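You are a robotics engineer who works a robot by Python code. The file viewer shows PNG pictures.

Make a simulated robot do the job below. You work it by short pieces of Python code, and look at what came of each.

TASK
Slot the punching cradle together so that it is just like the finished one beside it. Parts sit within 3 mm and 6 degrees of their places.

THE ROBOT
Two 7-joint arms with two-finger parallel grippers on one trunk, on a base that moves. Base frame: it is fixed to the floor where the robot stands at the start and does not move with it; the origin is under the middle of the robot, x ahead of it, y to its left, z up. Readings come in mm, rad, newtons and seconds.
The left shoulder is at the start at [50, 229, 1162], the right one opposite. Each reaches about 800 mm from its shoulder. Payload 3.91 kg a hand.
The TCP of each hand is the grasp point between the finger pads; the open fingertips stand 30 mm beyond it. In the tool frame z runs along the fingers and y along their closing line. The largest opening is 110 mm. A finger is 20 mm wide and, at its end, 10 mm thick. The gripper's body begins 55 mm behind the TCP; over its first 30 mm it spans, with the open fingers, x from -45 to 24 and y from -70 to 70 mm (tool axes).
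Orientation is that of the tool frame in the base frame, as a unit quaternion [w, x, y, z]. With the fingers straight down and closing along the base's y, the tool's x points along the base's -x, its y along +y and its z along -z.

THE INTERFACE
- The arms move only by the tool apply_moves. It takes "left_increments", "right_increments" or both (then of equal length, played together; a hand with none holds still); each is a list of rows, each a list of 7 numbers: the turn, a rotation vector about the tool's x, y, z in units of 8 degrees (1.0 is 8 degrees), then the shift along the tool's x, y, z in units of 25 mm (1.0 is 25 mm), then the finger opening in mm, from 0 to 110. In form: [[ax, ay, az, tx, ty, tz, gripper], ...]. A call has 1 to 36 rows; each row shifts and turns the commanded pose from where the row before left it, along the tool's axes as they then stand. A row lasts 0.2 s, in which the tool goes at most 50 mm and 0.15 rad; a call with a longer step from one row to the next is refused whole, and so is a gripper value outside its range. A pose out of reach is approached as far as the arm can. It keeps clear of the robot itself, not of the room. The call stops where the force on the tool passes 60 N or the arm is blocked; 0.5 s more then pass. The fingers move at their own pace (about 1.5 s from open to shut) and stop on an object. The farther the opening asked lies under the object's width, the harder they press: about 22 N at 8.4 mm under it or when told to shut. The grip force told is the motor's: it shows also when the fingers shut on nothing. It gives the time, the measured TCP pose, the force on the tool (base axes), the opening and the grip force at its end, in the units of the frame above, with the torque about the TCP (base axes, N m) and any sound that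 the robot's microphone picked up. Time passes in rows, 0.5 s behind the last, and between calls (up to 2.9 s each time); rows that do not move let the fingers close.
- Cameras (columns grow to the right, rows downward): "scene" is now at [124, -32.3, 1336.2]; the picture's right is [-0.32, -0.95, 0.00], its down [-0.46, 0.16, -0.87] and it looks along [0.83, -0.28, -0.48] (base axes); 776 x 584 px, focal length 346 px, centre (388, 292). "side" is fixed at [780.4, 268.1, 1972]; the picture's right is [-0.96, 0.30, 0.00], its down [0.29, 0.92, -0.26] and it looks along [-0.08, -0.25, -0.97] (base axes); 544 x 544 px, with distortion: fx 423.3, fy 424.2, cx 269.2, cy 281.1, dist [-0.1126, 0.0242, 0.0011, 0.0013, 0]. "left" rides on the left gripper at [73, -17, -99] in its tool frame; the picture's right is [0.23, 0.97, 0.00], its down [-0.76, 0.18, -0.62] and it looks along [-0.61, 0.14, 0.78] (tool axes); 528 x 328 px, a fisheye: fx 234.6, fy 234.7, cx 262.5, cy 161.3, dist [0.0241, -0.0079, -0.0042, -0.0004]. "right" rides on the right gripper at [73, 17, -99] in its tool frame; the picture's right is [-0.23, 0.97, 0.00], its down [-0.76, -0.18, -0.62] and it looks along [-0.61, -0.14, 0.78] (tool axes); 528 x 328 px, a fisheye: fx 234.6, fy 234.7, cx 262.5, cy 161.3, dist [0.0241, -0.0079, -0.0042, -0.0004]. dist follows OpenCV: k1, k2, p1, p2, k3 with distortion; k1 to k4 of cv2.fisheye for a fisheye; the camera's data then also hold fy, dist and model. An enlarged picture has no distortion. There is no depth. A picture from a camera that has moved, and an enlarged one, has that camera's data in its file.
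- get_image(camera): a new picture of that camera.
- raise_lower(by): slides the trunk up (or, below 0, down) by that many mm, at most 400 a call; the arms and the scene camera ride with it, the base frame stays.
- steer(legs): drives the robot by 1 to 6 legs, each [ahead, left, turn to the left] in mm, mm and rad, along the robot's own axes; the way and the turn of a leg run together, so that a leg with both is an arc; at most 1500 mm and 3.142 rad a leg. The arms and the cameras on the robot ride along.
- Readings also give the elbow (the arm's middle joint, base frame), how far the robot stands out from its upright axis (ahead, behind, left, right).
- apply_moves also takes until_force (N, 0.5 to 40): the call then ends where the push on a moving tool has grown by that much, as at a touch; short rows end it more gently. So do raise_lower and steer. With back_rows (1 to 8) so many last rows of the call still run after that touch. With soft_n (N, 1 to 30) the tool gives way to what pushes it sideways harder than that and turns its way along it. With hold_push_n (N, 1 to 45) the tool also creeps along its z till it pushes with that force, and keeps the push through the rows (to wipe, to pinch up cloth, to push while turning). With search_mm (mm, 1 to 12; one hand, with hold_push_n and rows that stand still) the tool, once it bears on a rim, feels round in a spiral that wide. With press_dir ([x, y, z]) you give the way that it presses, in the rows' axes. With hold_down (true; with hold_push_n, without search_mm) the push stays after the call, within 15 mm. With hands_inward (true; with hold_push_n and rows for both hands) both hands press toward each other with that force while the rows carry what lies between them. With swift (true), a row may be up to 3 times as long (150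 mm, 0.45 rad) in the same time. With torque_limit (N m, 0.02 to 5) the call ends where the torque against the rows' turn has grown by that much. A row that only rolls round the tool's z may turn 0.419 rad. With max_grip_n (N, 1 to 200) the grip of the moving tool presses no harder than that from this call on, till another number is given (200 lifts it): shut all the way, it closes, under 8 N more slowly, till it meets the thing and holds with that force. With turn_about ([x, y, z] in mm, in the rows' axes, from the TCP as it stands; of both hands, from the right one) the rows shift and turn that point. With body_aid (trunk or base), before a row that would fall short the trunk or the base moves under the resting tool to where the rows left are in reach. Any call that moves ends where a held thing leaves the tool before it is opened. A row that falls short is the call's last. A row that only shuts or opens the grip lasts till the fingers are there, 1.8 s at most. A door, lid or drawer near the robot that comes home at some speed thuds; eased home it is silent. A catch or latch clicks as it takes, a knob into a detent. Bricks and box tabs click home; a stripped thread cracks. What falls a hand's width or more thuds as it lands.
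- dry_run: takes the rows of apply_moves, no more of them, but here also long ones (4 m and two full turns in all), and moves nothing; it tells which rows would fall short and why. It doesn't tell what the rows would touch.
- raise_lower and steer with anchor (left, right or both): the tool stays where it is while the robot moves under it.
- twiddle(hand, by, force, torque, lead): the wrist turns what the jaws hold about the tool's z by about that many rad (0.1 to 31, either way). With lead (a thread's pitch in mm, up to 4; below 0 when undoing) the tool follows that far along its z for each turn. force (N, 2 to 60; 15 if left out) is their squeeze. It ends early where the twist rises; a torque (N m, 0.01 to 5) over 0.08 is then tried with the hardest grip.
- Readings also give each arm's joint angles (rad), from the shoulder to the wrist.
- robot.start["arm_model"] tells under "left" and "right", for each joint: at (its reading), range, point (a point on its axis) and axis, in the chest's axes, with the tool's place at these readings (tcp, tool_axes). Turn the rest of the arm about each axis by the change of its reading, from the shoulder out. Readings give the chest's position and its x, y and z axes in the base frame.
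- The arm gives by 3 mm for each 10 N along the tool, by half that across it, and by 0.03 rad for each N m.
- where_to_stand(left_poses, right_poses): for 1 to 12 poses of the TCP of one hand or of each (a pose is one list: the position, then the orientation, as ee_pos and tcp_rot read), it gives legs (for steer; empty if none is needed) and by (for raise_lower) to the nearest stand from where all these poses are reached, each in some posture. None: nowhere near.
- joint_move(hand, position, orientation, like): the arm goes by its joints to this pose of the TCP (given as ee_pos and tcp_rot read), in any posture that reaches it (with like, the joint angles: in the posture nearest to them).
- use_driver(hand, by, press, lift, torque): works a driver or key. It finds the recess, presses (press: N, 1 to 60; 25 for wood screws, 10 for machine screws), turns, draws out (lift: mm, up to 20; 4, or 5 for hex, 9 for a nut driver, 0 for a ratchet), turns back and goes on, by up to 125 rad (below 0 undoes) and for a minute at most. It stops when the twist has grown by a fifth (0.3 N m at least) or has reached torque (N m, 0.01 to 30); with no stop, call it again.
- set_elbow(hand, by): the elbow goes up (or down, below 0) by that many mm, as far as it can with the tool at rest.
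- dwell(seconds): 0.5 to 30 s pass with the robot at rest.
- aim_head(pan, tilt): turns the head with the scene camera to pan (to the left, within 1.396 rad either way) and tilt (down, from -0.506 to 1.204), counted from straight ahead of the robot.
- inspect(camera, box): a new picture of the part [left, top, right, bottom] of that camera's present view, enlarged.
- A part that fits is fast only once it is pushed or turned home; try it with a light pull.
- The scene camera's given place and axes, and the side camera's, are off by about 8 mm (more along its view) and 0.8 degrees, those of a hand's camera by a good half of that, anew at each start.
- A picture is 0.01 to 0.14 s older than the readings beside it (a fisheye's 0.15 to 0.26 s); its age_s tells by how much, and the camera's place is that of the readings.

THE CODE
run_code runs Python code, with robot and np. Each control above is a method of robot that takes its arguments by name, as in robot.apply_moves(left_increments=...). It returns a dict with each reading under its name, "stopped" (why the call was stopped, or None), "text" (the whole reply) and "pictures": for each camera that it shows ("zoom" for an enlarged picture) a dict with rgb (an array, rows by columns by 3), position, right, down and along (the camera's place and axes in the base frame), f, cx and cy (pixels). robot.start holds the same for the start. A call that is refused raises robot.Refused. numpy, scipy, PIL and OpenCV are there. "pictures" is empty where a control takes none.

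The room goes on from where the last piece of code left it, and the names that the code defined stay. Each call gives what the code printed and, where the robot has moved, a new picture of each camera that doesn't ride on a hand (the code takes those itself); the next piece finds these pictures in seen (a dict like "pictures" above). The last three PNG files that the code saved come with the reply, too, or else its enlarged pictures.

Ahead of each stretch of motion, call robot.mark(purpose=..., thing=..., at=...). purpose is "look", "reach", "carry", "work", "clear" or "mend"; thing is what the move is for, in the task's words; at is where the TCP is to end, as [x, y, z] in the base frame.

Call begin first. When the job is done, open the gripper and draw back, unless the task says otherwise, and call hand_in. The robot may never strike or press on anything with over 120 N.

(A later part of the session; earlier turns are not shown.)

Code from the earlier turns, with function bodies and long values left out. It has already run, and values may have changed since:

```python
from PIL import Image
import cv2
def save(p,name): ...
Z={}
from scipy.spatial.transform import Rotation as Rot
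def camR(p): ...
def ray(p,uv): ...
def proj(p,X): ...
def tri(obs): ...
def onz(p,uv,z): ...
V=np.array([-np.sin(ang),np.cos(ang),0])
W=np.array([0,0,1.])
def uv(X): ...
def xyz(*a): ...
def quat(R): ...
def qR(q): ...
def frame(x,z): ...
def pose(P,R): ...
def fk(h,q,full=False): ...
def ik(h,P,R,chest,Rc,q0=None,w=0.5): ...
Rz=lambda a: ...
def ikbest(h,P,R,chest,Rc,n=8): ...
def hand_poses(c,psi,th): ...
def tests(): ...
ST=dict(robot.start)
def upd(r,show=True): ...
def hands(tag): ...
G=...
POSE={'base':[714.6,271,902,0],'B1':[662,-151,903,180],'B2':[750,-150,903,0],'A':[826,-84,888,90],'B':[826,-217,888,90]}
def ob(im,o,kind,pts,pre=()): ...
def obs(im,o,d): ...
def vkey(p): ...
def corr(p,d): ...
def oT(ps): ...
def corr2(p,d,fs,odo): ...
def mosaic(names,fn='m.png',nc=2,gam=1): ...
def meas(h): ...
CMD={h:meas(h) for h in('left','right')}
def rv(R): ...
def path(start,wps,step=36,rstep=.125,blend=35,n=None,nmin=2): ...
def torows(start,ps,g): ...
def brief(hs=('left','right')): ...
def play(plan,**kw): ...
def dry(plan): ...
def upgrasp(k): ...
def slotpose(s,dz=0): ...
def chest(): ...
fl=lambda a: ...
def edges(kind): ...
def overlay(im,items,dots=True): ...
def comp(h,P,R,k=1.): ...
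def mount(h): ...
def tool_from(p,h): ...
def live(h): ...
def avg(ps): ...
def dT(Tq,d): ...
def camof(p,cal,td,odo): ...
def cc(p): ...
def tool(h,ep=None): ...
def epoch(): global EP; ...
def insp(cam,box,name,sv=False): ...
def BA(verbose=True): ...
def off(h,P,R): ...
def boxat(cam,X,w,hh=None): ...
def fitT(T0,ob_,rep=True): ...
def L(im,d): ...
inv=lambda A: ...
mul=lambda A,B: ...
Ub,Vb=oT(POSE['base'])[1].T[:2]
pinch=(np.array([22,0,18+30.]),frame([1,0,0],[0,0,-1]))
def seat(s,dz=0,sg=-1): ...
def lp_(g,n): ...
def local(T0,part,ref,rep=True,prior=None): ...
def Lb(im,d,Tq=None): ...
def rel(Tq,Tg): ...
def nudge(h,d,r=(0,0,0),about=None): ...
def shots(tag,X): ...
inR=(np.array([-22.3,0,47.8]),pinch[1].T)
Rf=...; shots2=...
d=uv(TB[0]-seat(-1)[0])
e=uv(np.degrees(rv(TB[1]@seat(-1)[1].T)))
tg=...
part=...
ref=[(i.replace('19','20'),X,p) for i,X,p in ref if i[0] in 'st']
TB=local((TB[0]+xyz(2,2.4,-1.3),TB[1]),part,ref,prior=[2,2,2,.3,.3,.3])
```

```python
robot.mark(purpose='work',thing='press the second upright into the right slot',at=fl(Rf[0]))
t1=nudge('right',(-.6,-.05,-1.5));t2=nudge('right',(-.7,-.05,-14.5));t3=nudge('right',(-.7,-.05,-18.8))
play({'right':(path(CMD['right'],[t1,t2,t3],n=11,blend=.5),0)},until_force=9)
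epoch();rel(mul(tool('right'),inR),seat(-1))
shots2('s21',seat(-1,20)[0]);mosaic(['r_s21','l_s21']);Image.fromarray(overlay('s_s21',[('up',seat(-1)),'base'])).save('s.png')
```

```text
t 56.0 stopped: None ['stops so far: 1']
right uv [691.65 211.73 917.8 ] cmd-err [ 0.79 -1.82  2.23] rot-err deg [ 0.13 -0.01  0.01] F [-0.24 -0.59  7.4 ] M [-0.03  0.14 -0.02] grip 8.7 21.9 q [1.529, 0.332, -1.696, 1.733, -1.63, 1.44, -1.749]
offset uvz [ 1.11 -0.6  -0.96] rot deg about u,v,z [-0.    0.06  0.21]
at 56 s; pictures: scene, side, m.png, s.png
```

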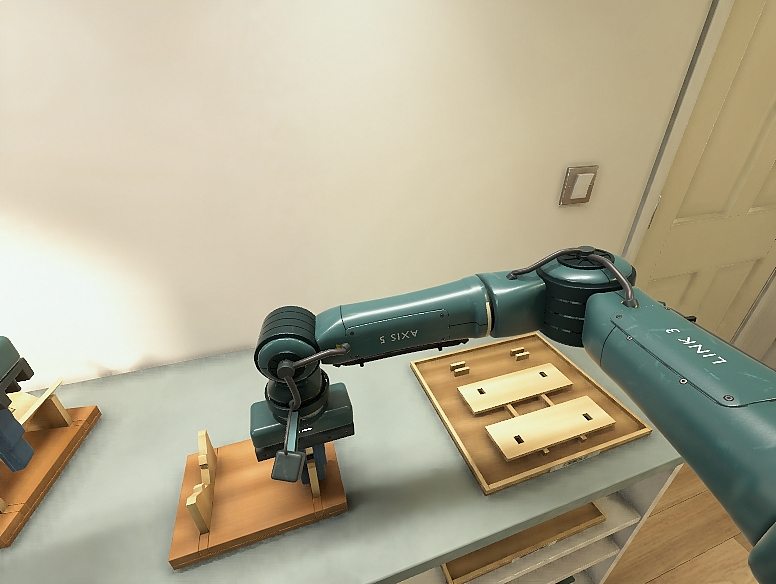

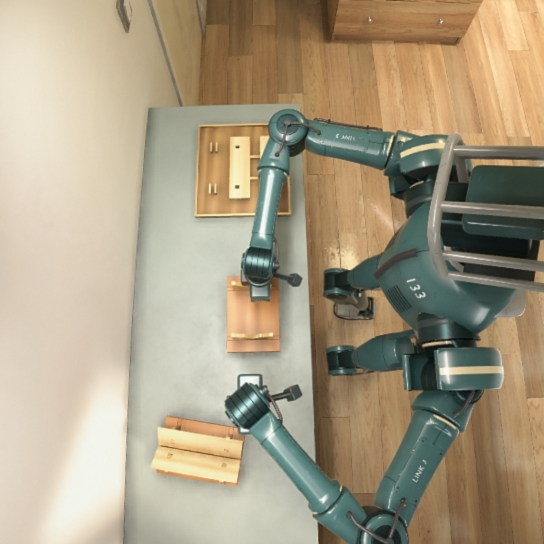

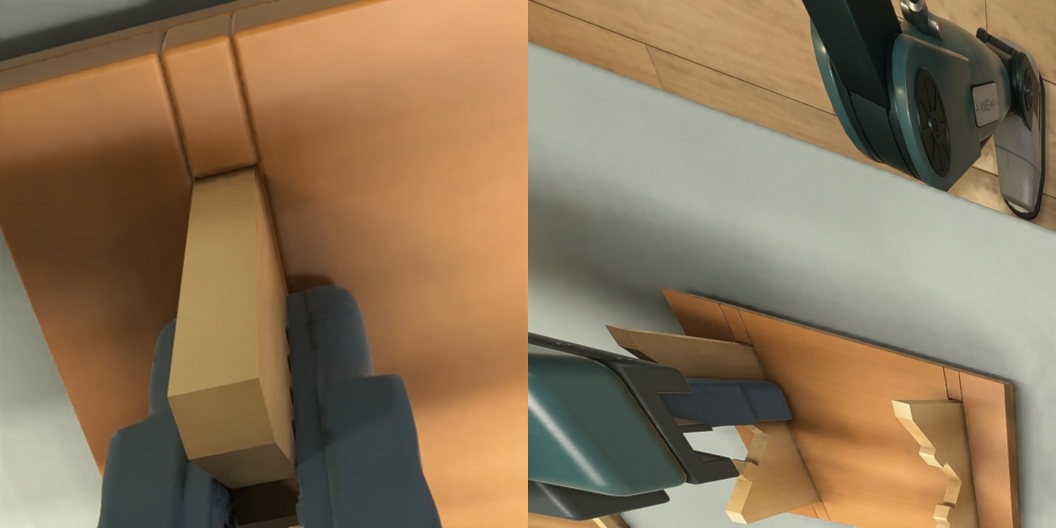

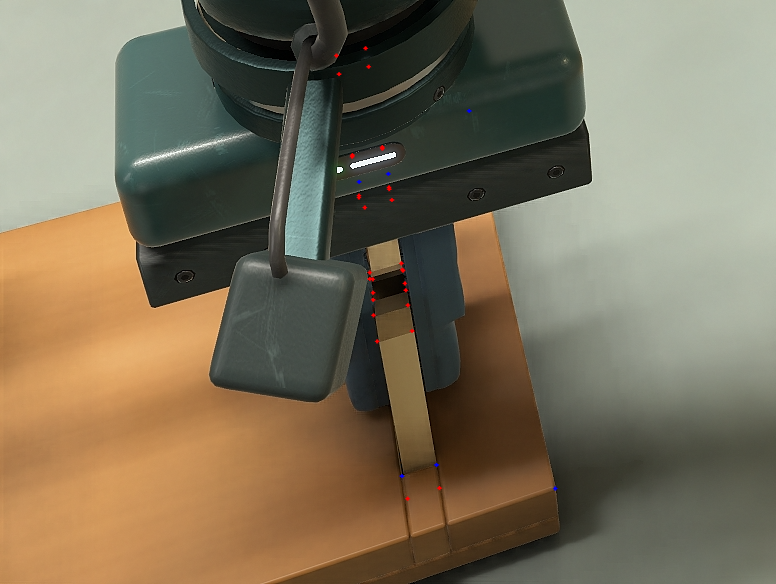

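```python
def bgrasp(k,dv):
    o,R=oT(POSE[k]);l=R[:,1]*np.sign(R[:,1]@V);return o+l*dv+W*18.5,frame(l,-W)
G1=bgrasp('B1',8)
robot.mark(purpose='clear',thing='second upright',at=fl(CMD['right'][0]+W*90))
up=nudge('right',(0,0,2.8))
play({'right':([up,up],[0,32])})
robot.mark(purpose='reach',thing='first board of the punching cradle',at=fl(G1[0]))
pr=path(CMD['right'],[(up[0]+W*92,up[1]),(G1[0]+W*75,G1[1]),(G1[0]+W*26,G1[1])],blend=28,step=40,rstep=.135);pr+=pr[-1:]
g=np.clip(np.linspace(14,100,len(pr)),32,76)
play({'right':(pr,g)})
epoch();off('right',*G1)
insp('right',[150,0,380,200],'r_w22');insp('left',boxat('left',xyz(711,277,900),130),'l_w22');mosaic([overlay('r_w22',['B1','B2']),'l_w22'])
insp('scene',[160,392,370,550],'s_w22',1);insp('side',[210,269,298,357],'t_w22',1)
```

```text
t 57.1 stopped: None ['stops so far: 1']
right uv [691.57 212.02 917.8 ] cmd-err [ 0.71 -1.54 -0.57] rot-err deg [-0.1  -0.05  0.01] F [-0.81 -0.45  0.4 ] M [-0.02  0.02  0.  ] grip 31.6 0.0 q [1.532, 0.328, -1.698, 1.733, -1.63, 1.443, -1.745]
t 61.1 stopped: None ['stops so far: 1']
right uv [ 669.74 -143.83  924.6 ] cmd-err [ 2.51 -0.3   0.52] rot-err deg [0.   0.   0.17] F [-0.18  0.26 -0.1 ] M [-0.02  0.    0.  ] grip 75.8 0.1 q [1.548, 1.36, -1.702, 1.953, -1.634, 1.431, -0.984]
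right est [ 669.2  -144.7   924.74] off target [ 1.97 -1.17 26.66] [-0.03  0.    0.19] | est-cmd [ 1.97 -1.17  0.66] [-0.03  0.    0.19]
at 61 s; pictures: scene, side, m.png, s_w22.png, t_w22.png
```

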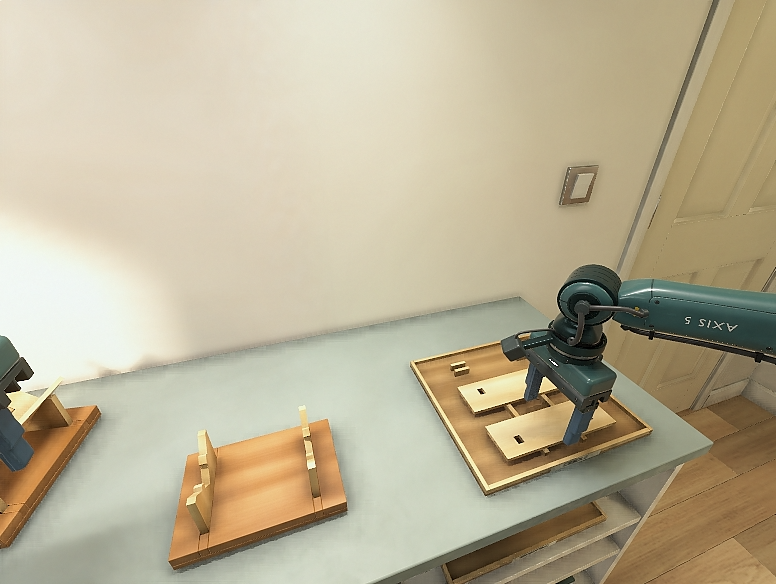

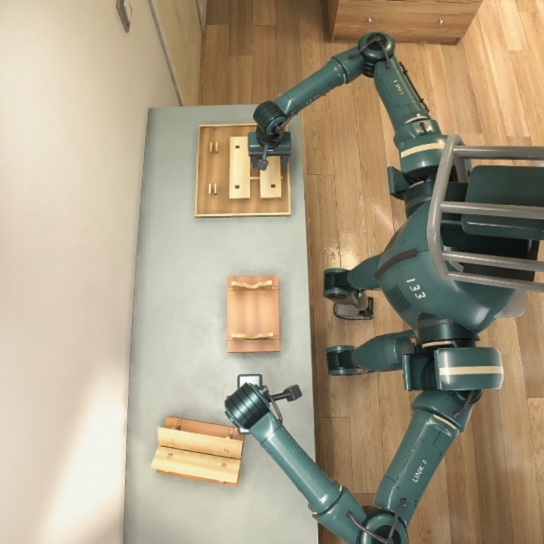

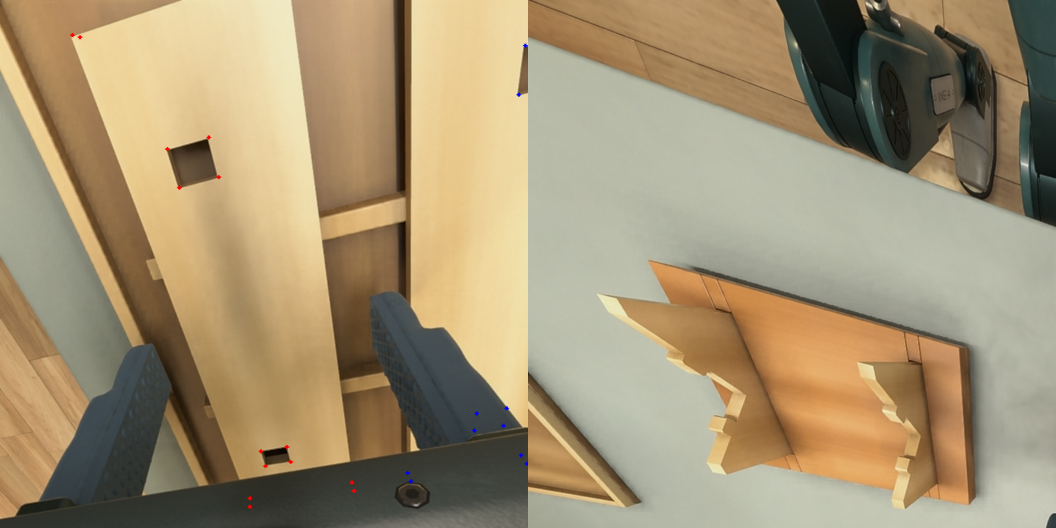

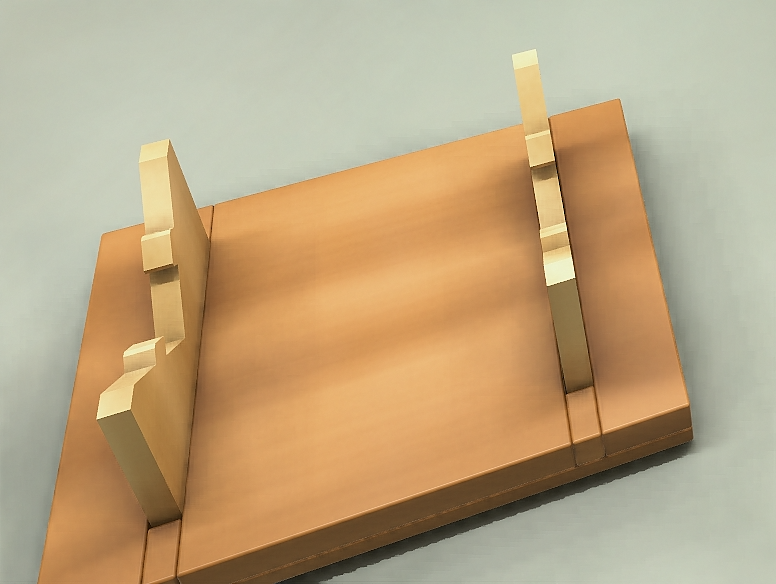

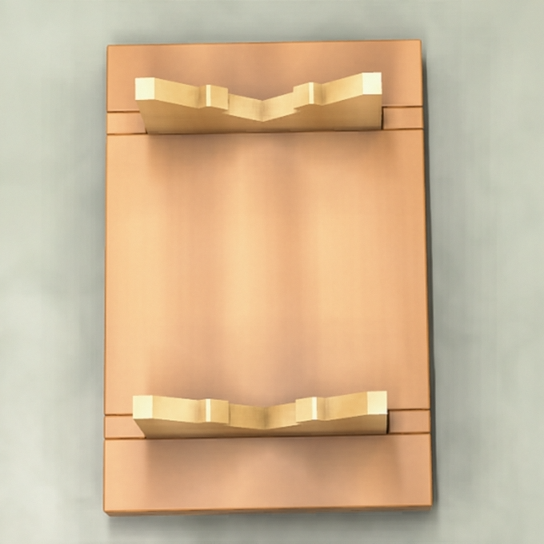

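```python
ref22=Lb('s_w22',{('bc',1,1):(102,234),('bc',1,-1):(620,98),('bc',-1,-1):(690,404)})+Lb('t_w22',{('bc',1,-1):(108,45),('bc',-1,-1):(420,40),('bc',1,1):(103,511),('bc',-1,1):(433,505)})+Lb('l_w22',{('bc',-1,-1):(121,261),('bc',-1,1):(432,348),('bc',1,1):(441,505)})
UL=local(seat(1),L('s_w22',{('ut',1,1):(131,410),('ut',1,-1):(96,420),('ut',-1,1):(168,139),('ut',-1,-1):(141,146),('ap',1,1):(185,338)})+L('t_w22',{('ut',-1,1):(133,396),('ut',-1,-1):(133,418),('ut',1,1):(387,391),('ut',1,-1):(387,414),('ap',1,-1):(264,430)})+L('l_w22',{('ut',1,1):(329,362),('ut',-1,-1):(376,509)}),ref22);rel(UL,seat(1))
UR=local(seat(-1),L('s_w22',{('ut',1,1):(575,278),('ut',1,-1):(547,286),('ut',-1,1):(536,49),('ut',-1,-1):(512,55)})+L('t_w22',{('ut',-1,1):(135,78),('ut',-1,-1):(135,99),('ut',1,1):(381,72),('ut',1,-1):(381,93),('ap',1,-1):(262,121)})+L('l_w22',{('ut',1,1):(69,294),('ut',-1,-1):(198,475)}),ref22);rel(UR,seat(-1))
def bseat(side,dn=0):
    "board pose on the near (+1) or far (-1) slope, dn above it"
    c=[u[0]+u[1]@np.mean([lp_(G,(k,side,0)) for k in('f0','f1')],0) for u in(UL,UR)]
    l=c[0]-c[1];l/=np.linalg.norm(l);n=W+side*Ub;n=n-l*(n@l);n/=np.linalg.norm(n);b=side*l;a=np.cross(b,n)
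    return (c[0]+c[1])/2+n*(G['t']+dn)-a*G['e'],np.array([a,b,n]).T
print(uv(bseat(-1)[0]),uv(bseat(-1)[1].T))
pr=path(CMD['right'],[(G1[0]+xyz(-1.3,.8,0),G1[1])],n=6)
play({'right':(pr,np.linspace(76,70,6).round(-0)*0+[76,76,76,76,70,70])},until_force=6)
epoch();off('right',*G1)
d=uv(tool('right')[0]-G1[0])
if np.linalg.norm(ST['right_ft_force'])<2.5 and abs(d).max()<2.5:
    tg=nudge('right',(-.6*d[0],0,0));play({'right':([tg,tg],[65,0])})
epoch();off('right',*G1)
insp('right',[150,0,380,200],'r_w24');insp('scene',[475,375,635,480],'s_w24',1);insp('side',[240,125,320,205],'t_w24',1);mosaic([overlay('r_w24',['B1','B2']),'r_w24'])
```

```text
res [-0.5 -0.   0.7  0.1  0.8 -0.1  0.2 -0.3 -0.5 -0.3  0.5  0.   0.4  0.8 -0.3  0.2  0.2 -0.1  0.2 -0.5  0.2 -0.1  0.8  0.5  0.2  0.3 -0.3  0.2 -0.6  0.3 -0.4
 -0.4  0.4 -0.8  0.9  0.2 -1.7  0.4 -0.4 -0.  -0.8  0.1 -0.1  0.5] 
sd [0.33 0.45 0.37 0.37 0.22 0.13]
offset uvz [ 0.64 -0.09 -0.82] rot deg about u,v,z [ 0.21 -0.22  0.12]
res [ 0.4 -0.5  0.2 -0.  -0.1 -0.3  0.2 -0.4  0.4 -0.2  0.4  0.1 -0.2  0.2  0.4  0.5  0.5  0.   0.3  0.2  0.3 -0.   0.2  0.4 -0.3  0.3 -0.6  0.4 -0.5 -0.4  0.3
 -0.8  0.9  0.2 -1.7  0.4 -0.7 -0.1 -0.6  0.1  0.   0.6] 
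sd [0.34 0.79 0.35 0.64 0.24 0.15]
offset uvz [ 0.32  0.04 -0.91] rot deg about u,v,z [ 0.23 -0.1   0.34]
[733.83 277.76 929.87] [[-0.71 -0.01 -0.71]
 [ 0.02 -1.   -0.  ]
 [-0.71 -0.01  0.71]]
t 62.9 stopped: None ['stops so far: 1']
right uv [ 667.08 -145.04  898.5 ] cmd-err [ 1.14 -2.31  0.42] rot-err deg [0.07 0.09 0.17] F [0.04 0.22 1.  ] M [-0.04  0.01 -0.01] grip 69.9 0.2 q [1.492, 1.349, -1.724, 1.941, -1.67, 1.365, -0.979]
right est [ 667.96 -144.95  898.59] off target [ 0.72 -1.43  0.5 ] [0.04 0.05 0.2 ] | est-cmd [ 2.02 -2.23  0.5 ] [0.04 0.05 0.2 ]
t 63.9 stopped: None ['stops so far: 1']
right uv [ 666.95 -144.97  898.5 ] cmd-err [ 1.45 -2.24  0.42] rot-err deg [-0.07 -0.09  0.17] F [-0.7 -0.1 -0.3] M [ 0.03 -0.    0.03] grip 57.0 21.3 q [1.492, 1.351, -1.724, 1.944, -1.676, 1.363, -0.976]
right est [ 667.29 -144.61  898.24] off target [ 0.05 -1.09  0.16] [-0.04 -0.1   0.17] | est-cmd [ 1.79 -1.89  0.16] [-0.04 -0.1   0.17]
at 64 s; pictures: scene, side, s_w24.png, t_w24.png, m.png
```

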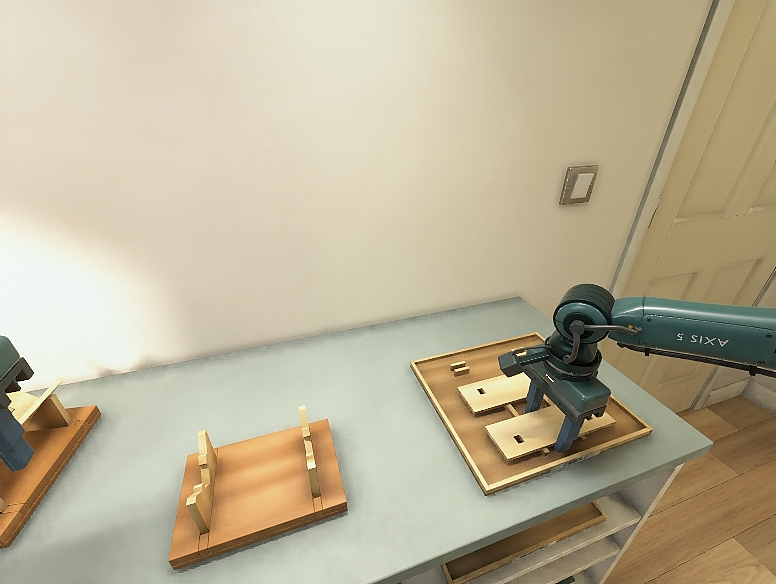

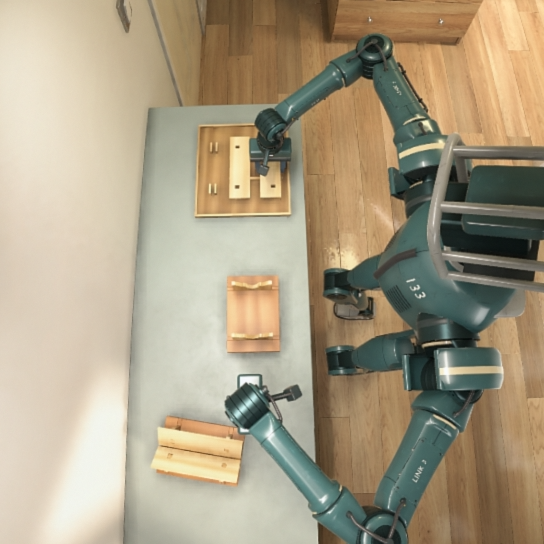

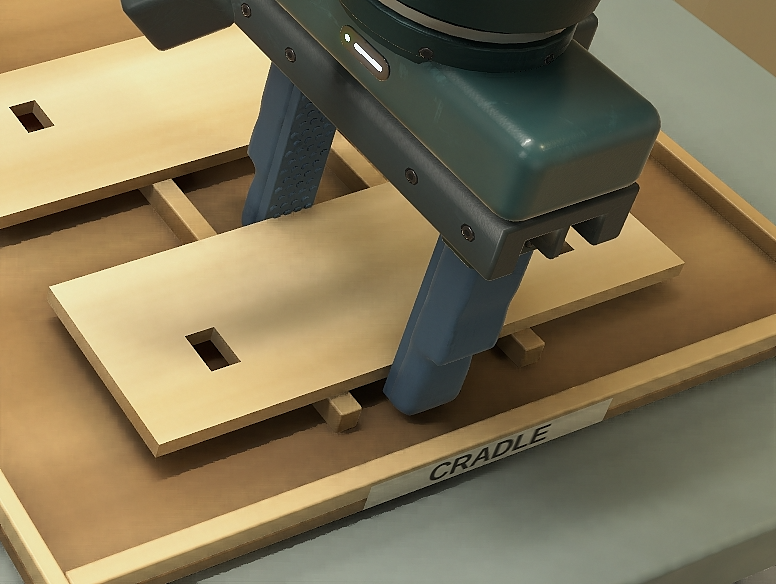

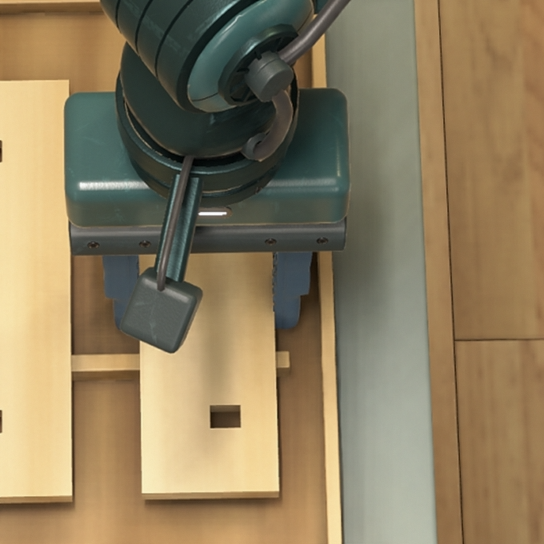

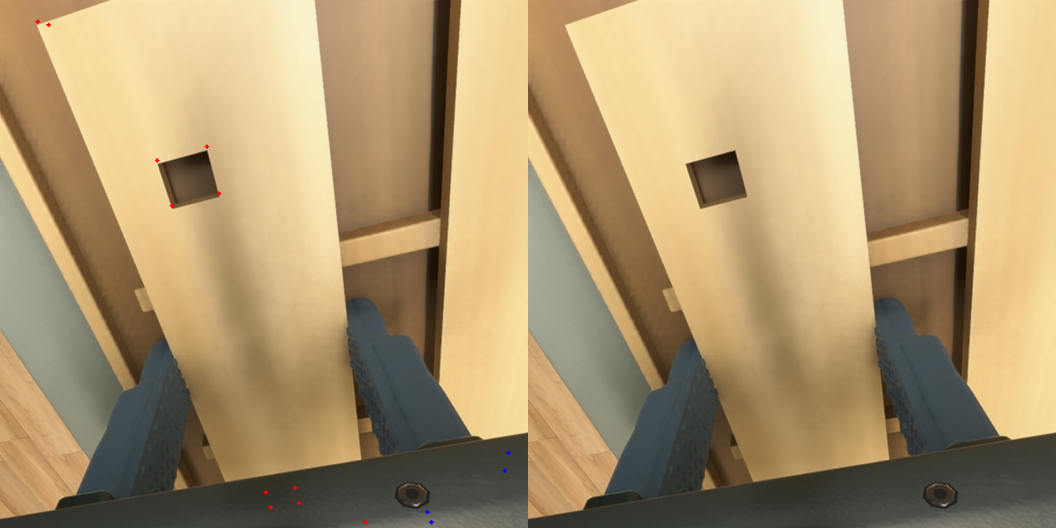

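```python
inR=mul(inv(tool('right')),oT(POSE['B1']));print(inR[0]);inR=(np.array([inR[0][0]-.5,0,inR[0][2]]),G1[1].T@oT(POSE['B1'])[1])
Rh=mul(bseat(-1,11),inv(inR));Rf=mul(bseat(-1),inv(inR));print(uv(Rh[0]))
robot.mark(purpose='carry',thing='first board to the far slope of the uprights',at=fl(Rf[0]))
P,R=CMD['right'];mid=R@Rot.from_rotvec(rv(R.T@Rh[1])*.6).as_matrix()
hi=Rh[0]+W*62;m_=hi+xyz(-18,-190,0)
pr=[(P+W*z,R) for z in(2,7)]+path((P+W*7,R),[(P+W*50,R),(m_,mid),(hi,Rh[1]),Rh],step=32,blend=26);pr+=pr[-1:]*2
def lowest(ps,inT):
    for p in ps:
        B=mul(p,inT);X=np.array([uv(B[0]+B[1]@lp_(G,('wb',a,b))) for a in(1,-1) for b in(1,-1)]);f=uv(p[0]+p[1]@[0,-40,30]);print(round(X[:,1].max()),round(X[:,2].min()),'|',f[1:].round(),end=' ; ')
lowest(pr,inR);dry({'right':(pr,0)})
play({'right':(pr,0)})
epoch();rel(mul(tool('right'),inR),bseat(-1,11))
def shots3(tag):
    insp('right',[150,0,380,200],'r_'+tag);insp('left',boxat('left',xyz(725,290,920),120),'l_'+tag);insp('side',[210,269,298,357],'t_'+tag);insp('scene',[150,382,370,547],'s_'+tag)
    mosaic(['r_'+tag,'l_'+tag]);save(Z['s_'+tag],'s.png');save(Z['t_'+tag],'t.png')
shots3('w25')
```

```text
[-6.9  -0.09 18.66]
[712.73 284.78 950.85]
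-50 875 | [-143.  870.] ; -50 880 | [-143.  875.] ; -50 887 | [-143.  881.] ; -50 905 | [-143.  900.] ; -37 926 | [-131.  920.] ; -8 932 | [-102.  926.] ; 22 939 | [-72. 932.] ; 51 946 | [-42. 938.] ; 81 952 | [-13. 944.] ; 111 959 | [ 17. 951.] ; 140 966 | [ 47. 957.] ; 170 973 | [ 76. 964.] ; 200 977 | [106. 967.] ; 231 977 | [137. 967.] ; 261 976 | [168. 966.] ; 292 976 | [199. 965.] ; 323 975 | [229. 964.] ; 354 975 | [260. 964.] ; 374 965 | [281. 953.] ; 378 938 | [285. 926.] ; 378 919 | [285. 908.] ; 378 913 | [285. 901.] ; 378 913 | [285. 901.] ; 378 913 | [285. 901.] ; every row is in reach
t 68.8 stopped: None ['stops so far: 1']
right uv [712.54 284.   949.2 ] cmd-err [-0.19 -0.78 -1.65] rot-err deg [-0.3  -0.08  0.17] F [ 0.84 -0.38  0.5 ] M [ 0.01  0.02 -0.03] grip 57.0 21.9 q [1.567, 0.086, -1.82, 1.913, -2.412, 1.585, 0.342]
offset uvz [-0.77 -0.96 -1.54] rot deg about u,v,z [-0.32 -0.04  0.14]
at 69 s; pictures: scene, side, m.png, s.png, t.png
```

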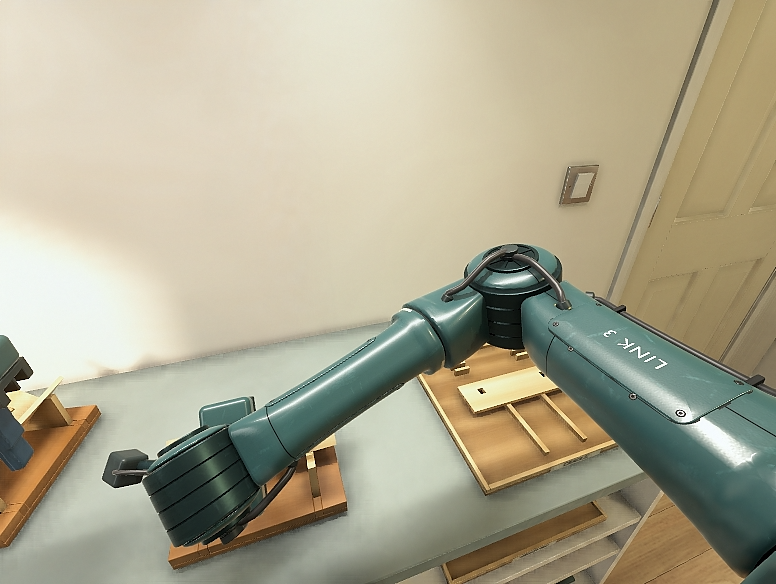

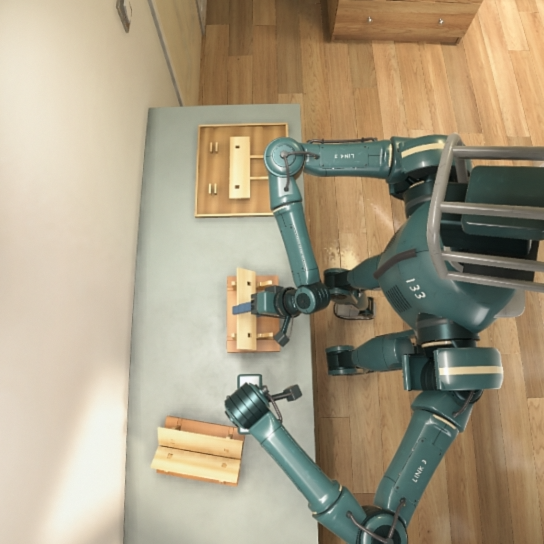

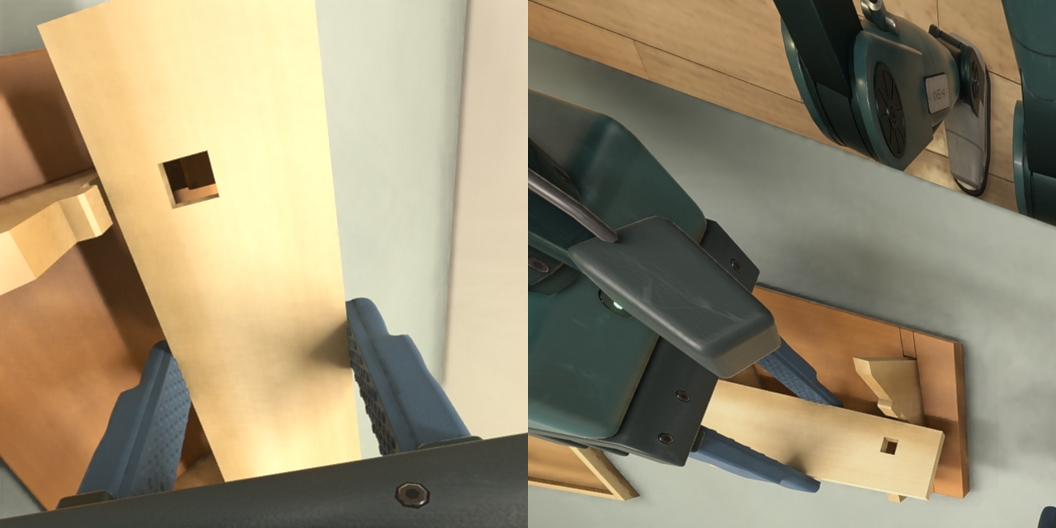

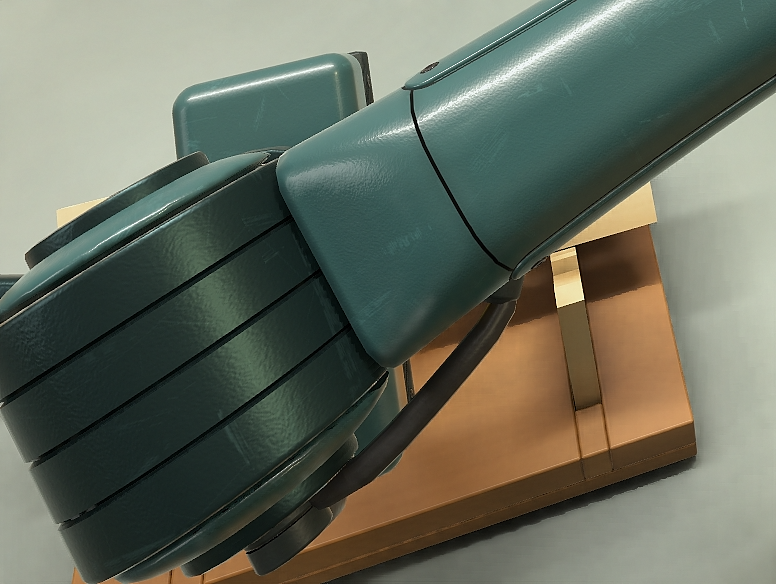

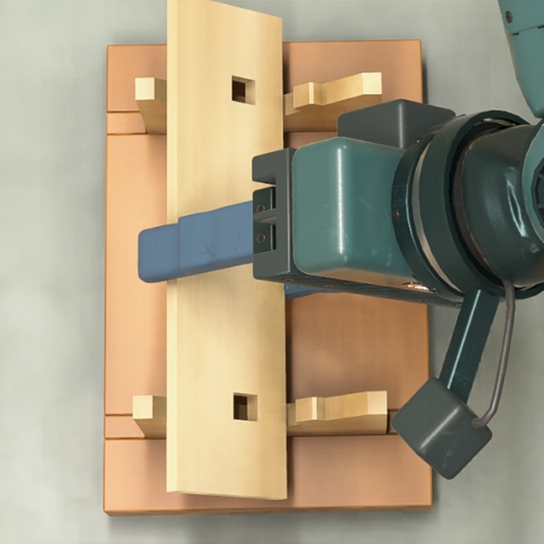

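```python
rfix={('h',-1,1,-1):(158,164),('h',-1,-1,-1):(207,150),('h',-1,-1,1):(219,196),('h',-1,1,1):(173,208),('wc',1,-1):(37,26)}
part=L('r_w25',rfix)+L('t_w25',{('wc',1,-1):(287,500),('wc',-1,-1):(178,492),('wb',-1,-1):(167,491),('wc',1,1):(283,19),('h',-1,-1,1):(233,392),('h',-1,1,1):(257,395),('h',-1,1,-1):(257,422),('h',-1,-1,-1):(233,420),('h',1,-1,1):(232,74),('h',1,1,1):(255,80),('h',1,1,-1):(255,104),('h',1,-1,-1):(232,100)})+L('s_w25',{('wc',1,1):(658,222),('wc',-1,-1):(57,209)})+L('l_w25',{('wc',1,-1):(410,431),('wc',-1,-1):(400,500)})
tref={('bc',1,-1):(108,45),('bc',-1,-1):(420,40),('bc',1,1):(103,511),('bc',-1,1):(433,505)}
ref=Lb('t_w25',tref)+Lb('s_w25',{('bc',-1,-1):(694,422)})+Lb('s_w25',{('ut',1,1):(584,299),('ut',1,-1):(557,306)},UR)+Lb('l_w25',{('bc',-1,1):(426,342),('bc',1,1):(436,498)})+Lb('l_w25',{('ut',1,1):(324,357)},UL)
T1=local(bseat(-1,10),part,ref)
def relb(Tq,Tg):
    d=mul(inv(Tg),Tq);print('board offset (down-slope, length, normal)',d[0],'rot',np.degrees(rv(d[1])))
    for k in(1,-1): X=np.array([G['e'],k*65,-6.]);print('  hole',k,d[0]+d[1]@X-X)
relb(T1,bseat(-1))
insp('right',[205,15,285,95],'r_z25')
def tabdraw(im,Tb,gam=.55):
    p=cc(im);a=(255*(p['rgb']/255.)**gam).astype(np.uint8).copy();raw=a.copy()
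    def poly(X,c): cv2.polylines(a,[(proj(p,X)*16).round().astype(np.int32)],True,c,1,cv2.LINE_AA,4)
    for u in(UL,UR):
        for s in(1,-1): poly([u[0]+u[1]@lp_(G,(k,s,b)) for k,b in(('t0',1),('t1',1),('t1',-1),('t0',-1))],(255,0,0))
    for k in(1,-1):
        for hh,c in(('h',(0,0,255)),('hb',(0,200,0))): poly([Tb[0]+Tb[1]@lp_(G,(hh,k)+s) for s in((1,1),(1,-1),(-1,-1),(-1,1))],c)
    return [raw,a]
mosaic(tabdraw('r_z25',T1))
```

```text
res [-0.6 -0.2  0.2 -0.1  0.3  0.5 -0.8  0.9  0.4 -0.7 -0.3 -1.3 -1.6 -1.2 -0.7  1.1 -0.7 -1.4  0.2  0.3  0.6 -0.1  0.8 -0.3  0.3 -0.7 -0.2  1.   0.5  0.2  0.7
  1.4 -0.1  0.4 -0.6 -1.   0.1  0.4  3.7  0.6 -3.  -1.4 -0.  -0.1  0.7 -0.5  1.3  0.5 -1.3  0.7 -0.6 -1.2  0.4  0.5  0.5  1.6 -0.8  1.  -1.   0.8  0.1 -0.2] 
sd [0.26 0.17 0.39 0.18 0.54 0.11]
board offset (down-slope, length, normal) [ 2.58  0.9  12.16] rot [ 0.08 -0.36  0.17]
  hole 1 [ 2.42  0.93 12.29]
  hole -1 [ 2.81  0.93 12.12]
at 69 s; pictures: m.png
```

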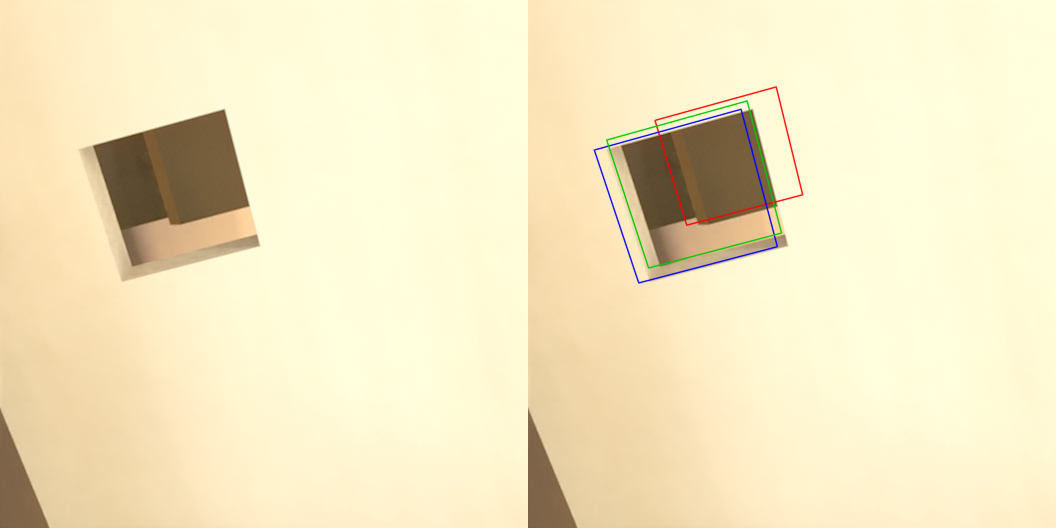

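```python
def bnudge(h,Tg,d,r=(0,0,0)):
    return nudge(h,uv(Tg[1]@np.array(d,float)),uv(Tg[1]@np.array(r,float)),Tg[0]+Tg[1]@[7,0,4])
tg=bnudge('right',bseat(-1),(-2.0,-.6,-4.6),(0,0,-.1))
play({'right':(path(CMD['right'],[tg],n=2)+[tg]*2,0)})
epoch();shots3('w26');insp('right',[205,15,285,95],'r_z26');mosaic([tabdraw('r_z26',T1)[0],'l_w26'])
```

```text
t 69.7 stopped: None ['stops so far: 1']
right uv [715.98 283.66 948.3 ] cmd-err [-1.42 -1.79 -0.72] rot-err deg [-0.37 -0.08  0.24] F [-0.67 -0.2  -0.5 ] M [-0.01 -0.01  0.02] grip 57.0 21.8 q [1.564, 0.087, -1.822, 1.895, -2.416, 1.571, 0.332]
at 70 s; pictures: scene, side, s.png, t.png, m.png
```

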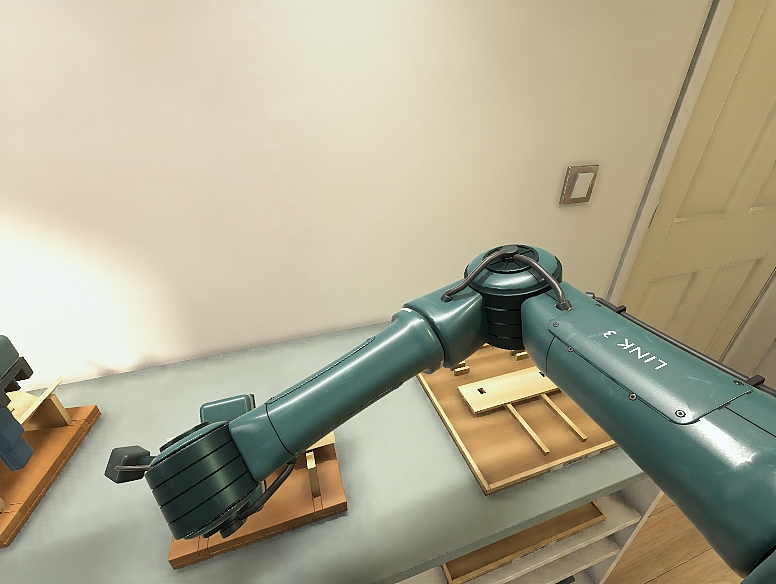

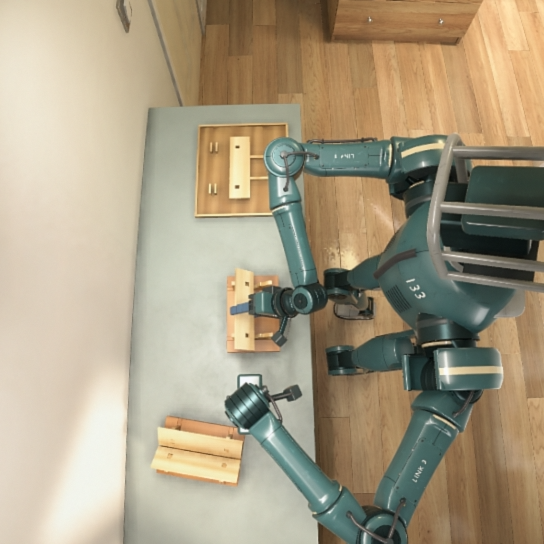

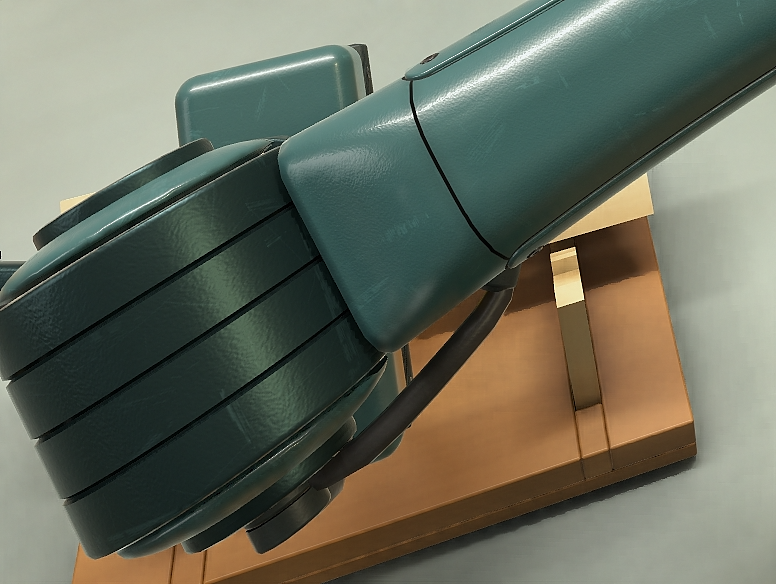

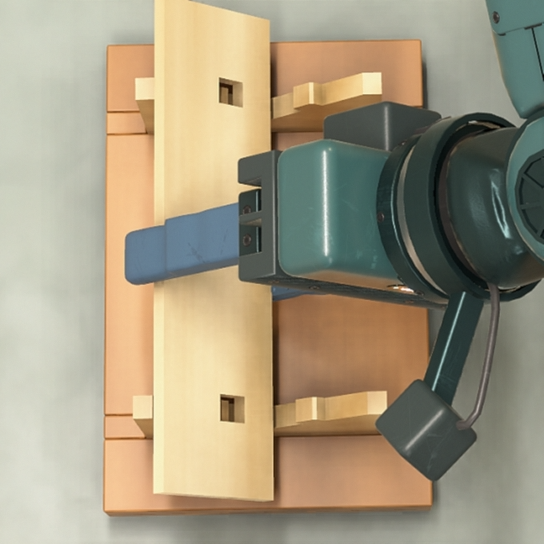

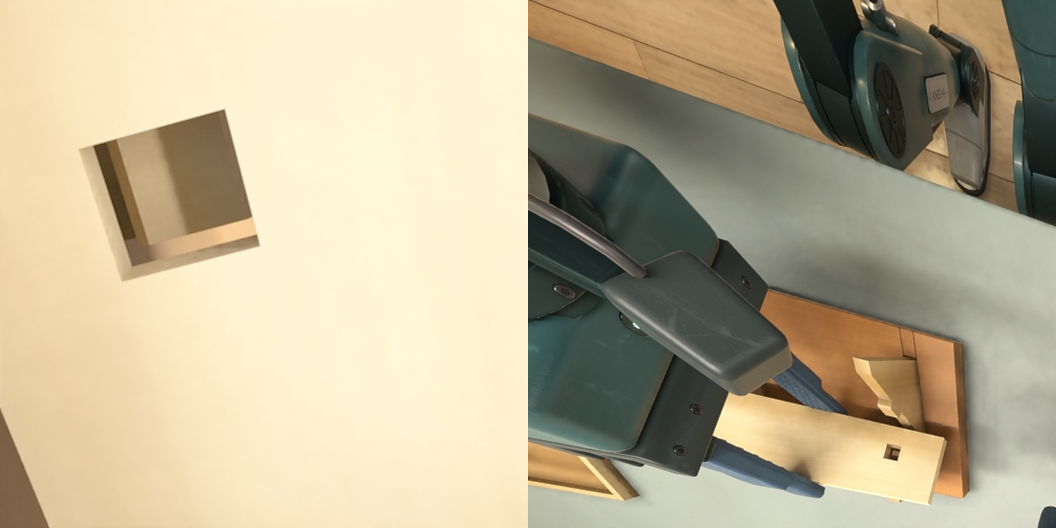

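```python
part=L('r_w26',rfix)+L('t_w26',{('wc',1,-1):(273,501),('wc',-1,-1):(164,494),('wb',-1,-1):(154,493),('wc',1,1):(270,21),('h',-1,-1,1):(220,394),('h',-1,1,1):(244,397),('h',-1,1,-1):(244,423),('h',-1,-1,-1):(220,421),('h',1,-1,1):(219,77),('h',1,1,1):(242,82),('h',1,1,-1):(242,107),('h',1,-1,-1):(219,103)})+L('s_w26',{('wc',1,1):(654,213),('wc',-1,-1):(60,202)})+L('l_w26',{('wc',1,-1):(413,437),('wc',-1,-1):(402,506)})
ref=[(i.replace('25','26'),X,p) for i,X,p in ref]
T1=local(bseat(-1,7),part,ref);relb(T1,bseat(-1))
# tab seen through the hole, in the board's own frame
Tc=fitT(T1,L('r_w26',rfix)+L('r_z26',{('h',-1,1,-1):(79,149),('h',-1,-1,-1):(225,109),('h',-1,-1,1):(260,246),('h',-1,1,1):(123,282),('hb',-1,1,-1):(93,145),('hb',-1,1,1):(133,266)}))
def inboard(im,Tb,px,n):
    o,d=ray(cc(im),px);o=Tb[1].T@(o-Tb[0]);d=Tb[1].T@d;return o+d*(n-o[2])/d[2]
hc=np.mean([inboard('r_z26',T1,p,0) for p in((79,149),(225,109),(260,246),(123,282))],0)
for px in((148,246),(138,246),(218,113),(116,140),(252,217)): print(px,inboard('r_z26',T1,px,-7.7)-hc)
```

```text
res [-0.6 -0.4  0.  -0.3  0.2  0.2 -0.8  0.6  0.7 -0.2  0.7 -0.7 -0.8 -1.2 -0.8  1.  -0.8 -1.2  0.   0.3  0.5 -0.2  0.7  0.5  0.1  0.2 -0.3  0.3  0.5  0.4  0.6
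  0.6 -0.2 -0.3 -0.1 -0.5  0.2 -0.5  2.9  0.9 -2.3 -2.3 -0.2 -0.2  0.6 -0.6  1.1  0.4 -1.5  0.6 -0.7 -1.1  0.3  0.6  0.4  1.7 -0.8  1.1 -1.   0.9  0.  -0.1] 
sd [0.26 0.17 0.39 0.18 0.55 0.11]
board offset (down-slope, length, normal) [0.09 0.43 7.11] rot [ 0.08 -0.29  0.28]
  hole 1 [-0.19  0.47  7.23]
  hole -1 [0.43 0.47 7.05]
res [-0.5  0.1  0.2  0.   0.4  0.7 -0.6  1.2  1.5  0.9  0.5  1.1 -0.2 -0.1  0.5 -0.5 -0.   0.  -1.1 -3.8 -0.1  2.2]
(148, 246) [ 4.79  4.26 -7.7 ]
(138, 246) [ 5.73  4.04 -7.7 ]
(218, 113) [-5.02 -4.59 -7.7 ]
(116, 140) [ 4.69 -4.7  -7.7 ]
(252, 217) [-5.62  4.15 -7.7 ]
at 70 s; pictures: none, as the robot has not moved
```

```python
robot.mark(purpose='work',thing='press the first board onto the tabs',at=fl(Rf[0]))
tg=bnudge('right',bseat(-1),(0.1,-.3,-9.0),(0,0,-.1))
play({'right':(path(CMD['right'],[tg],n=6)+[tg]*2,0)},until_force=5)
print(ST.get('right_mean force'))
epoch();rel(mul(tool('right'),inR),bseat(-1));shots3('w27');insp('right',[205,15,285,95],'r_z27');mosaic([tabdraw('r_z27',T1,1)[0],'l_w27'])
```

```text
t 71.5 stopped: None ['stops so far: 1']
right uv [721.72 284.   942.3 ] cmd-err [-1.98 -1.85 -0.3 ] rot-err deg [-0.44  0.17  0.41] F [-1.47  0.4   1.9 ] M [0.   0.06 0.  ] grip 57.0 21.7 q [1.557, 0.091, -1.831, 1.876, -2.426, 1.548, 0.321]
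[-1.25, 0.82, 1.69]
offset uvz [ 1.74 -1.02  0.01] rot deg about u,v,z [-0.31  0.16  0.27]
at 72 s; pictures: scene, side, s.png, t.png, m.png
```

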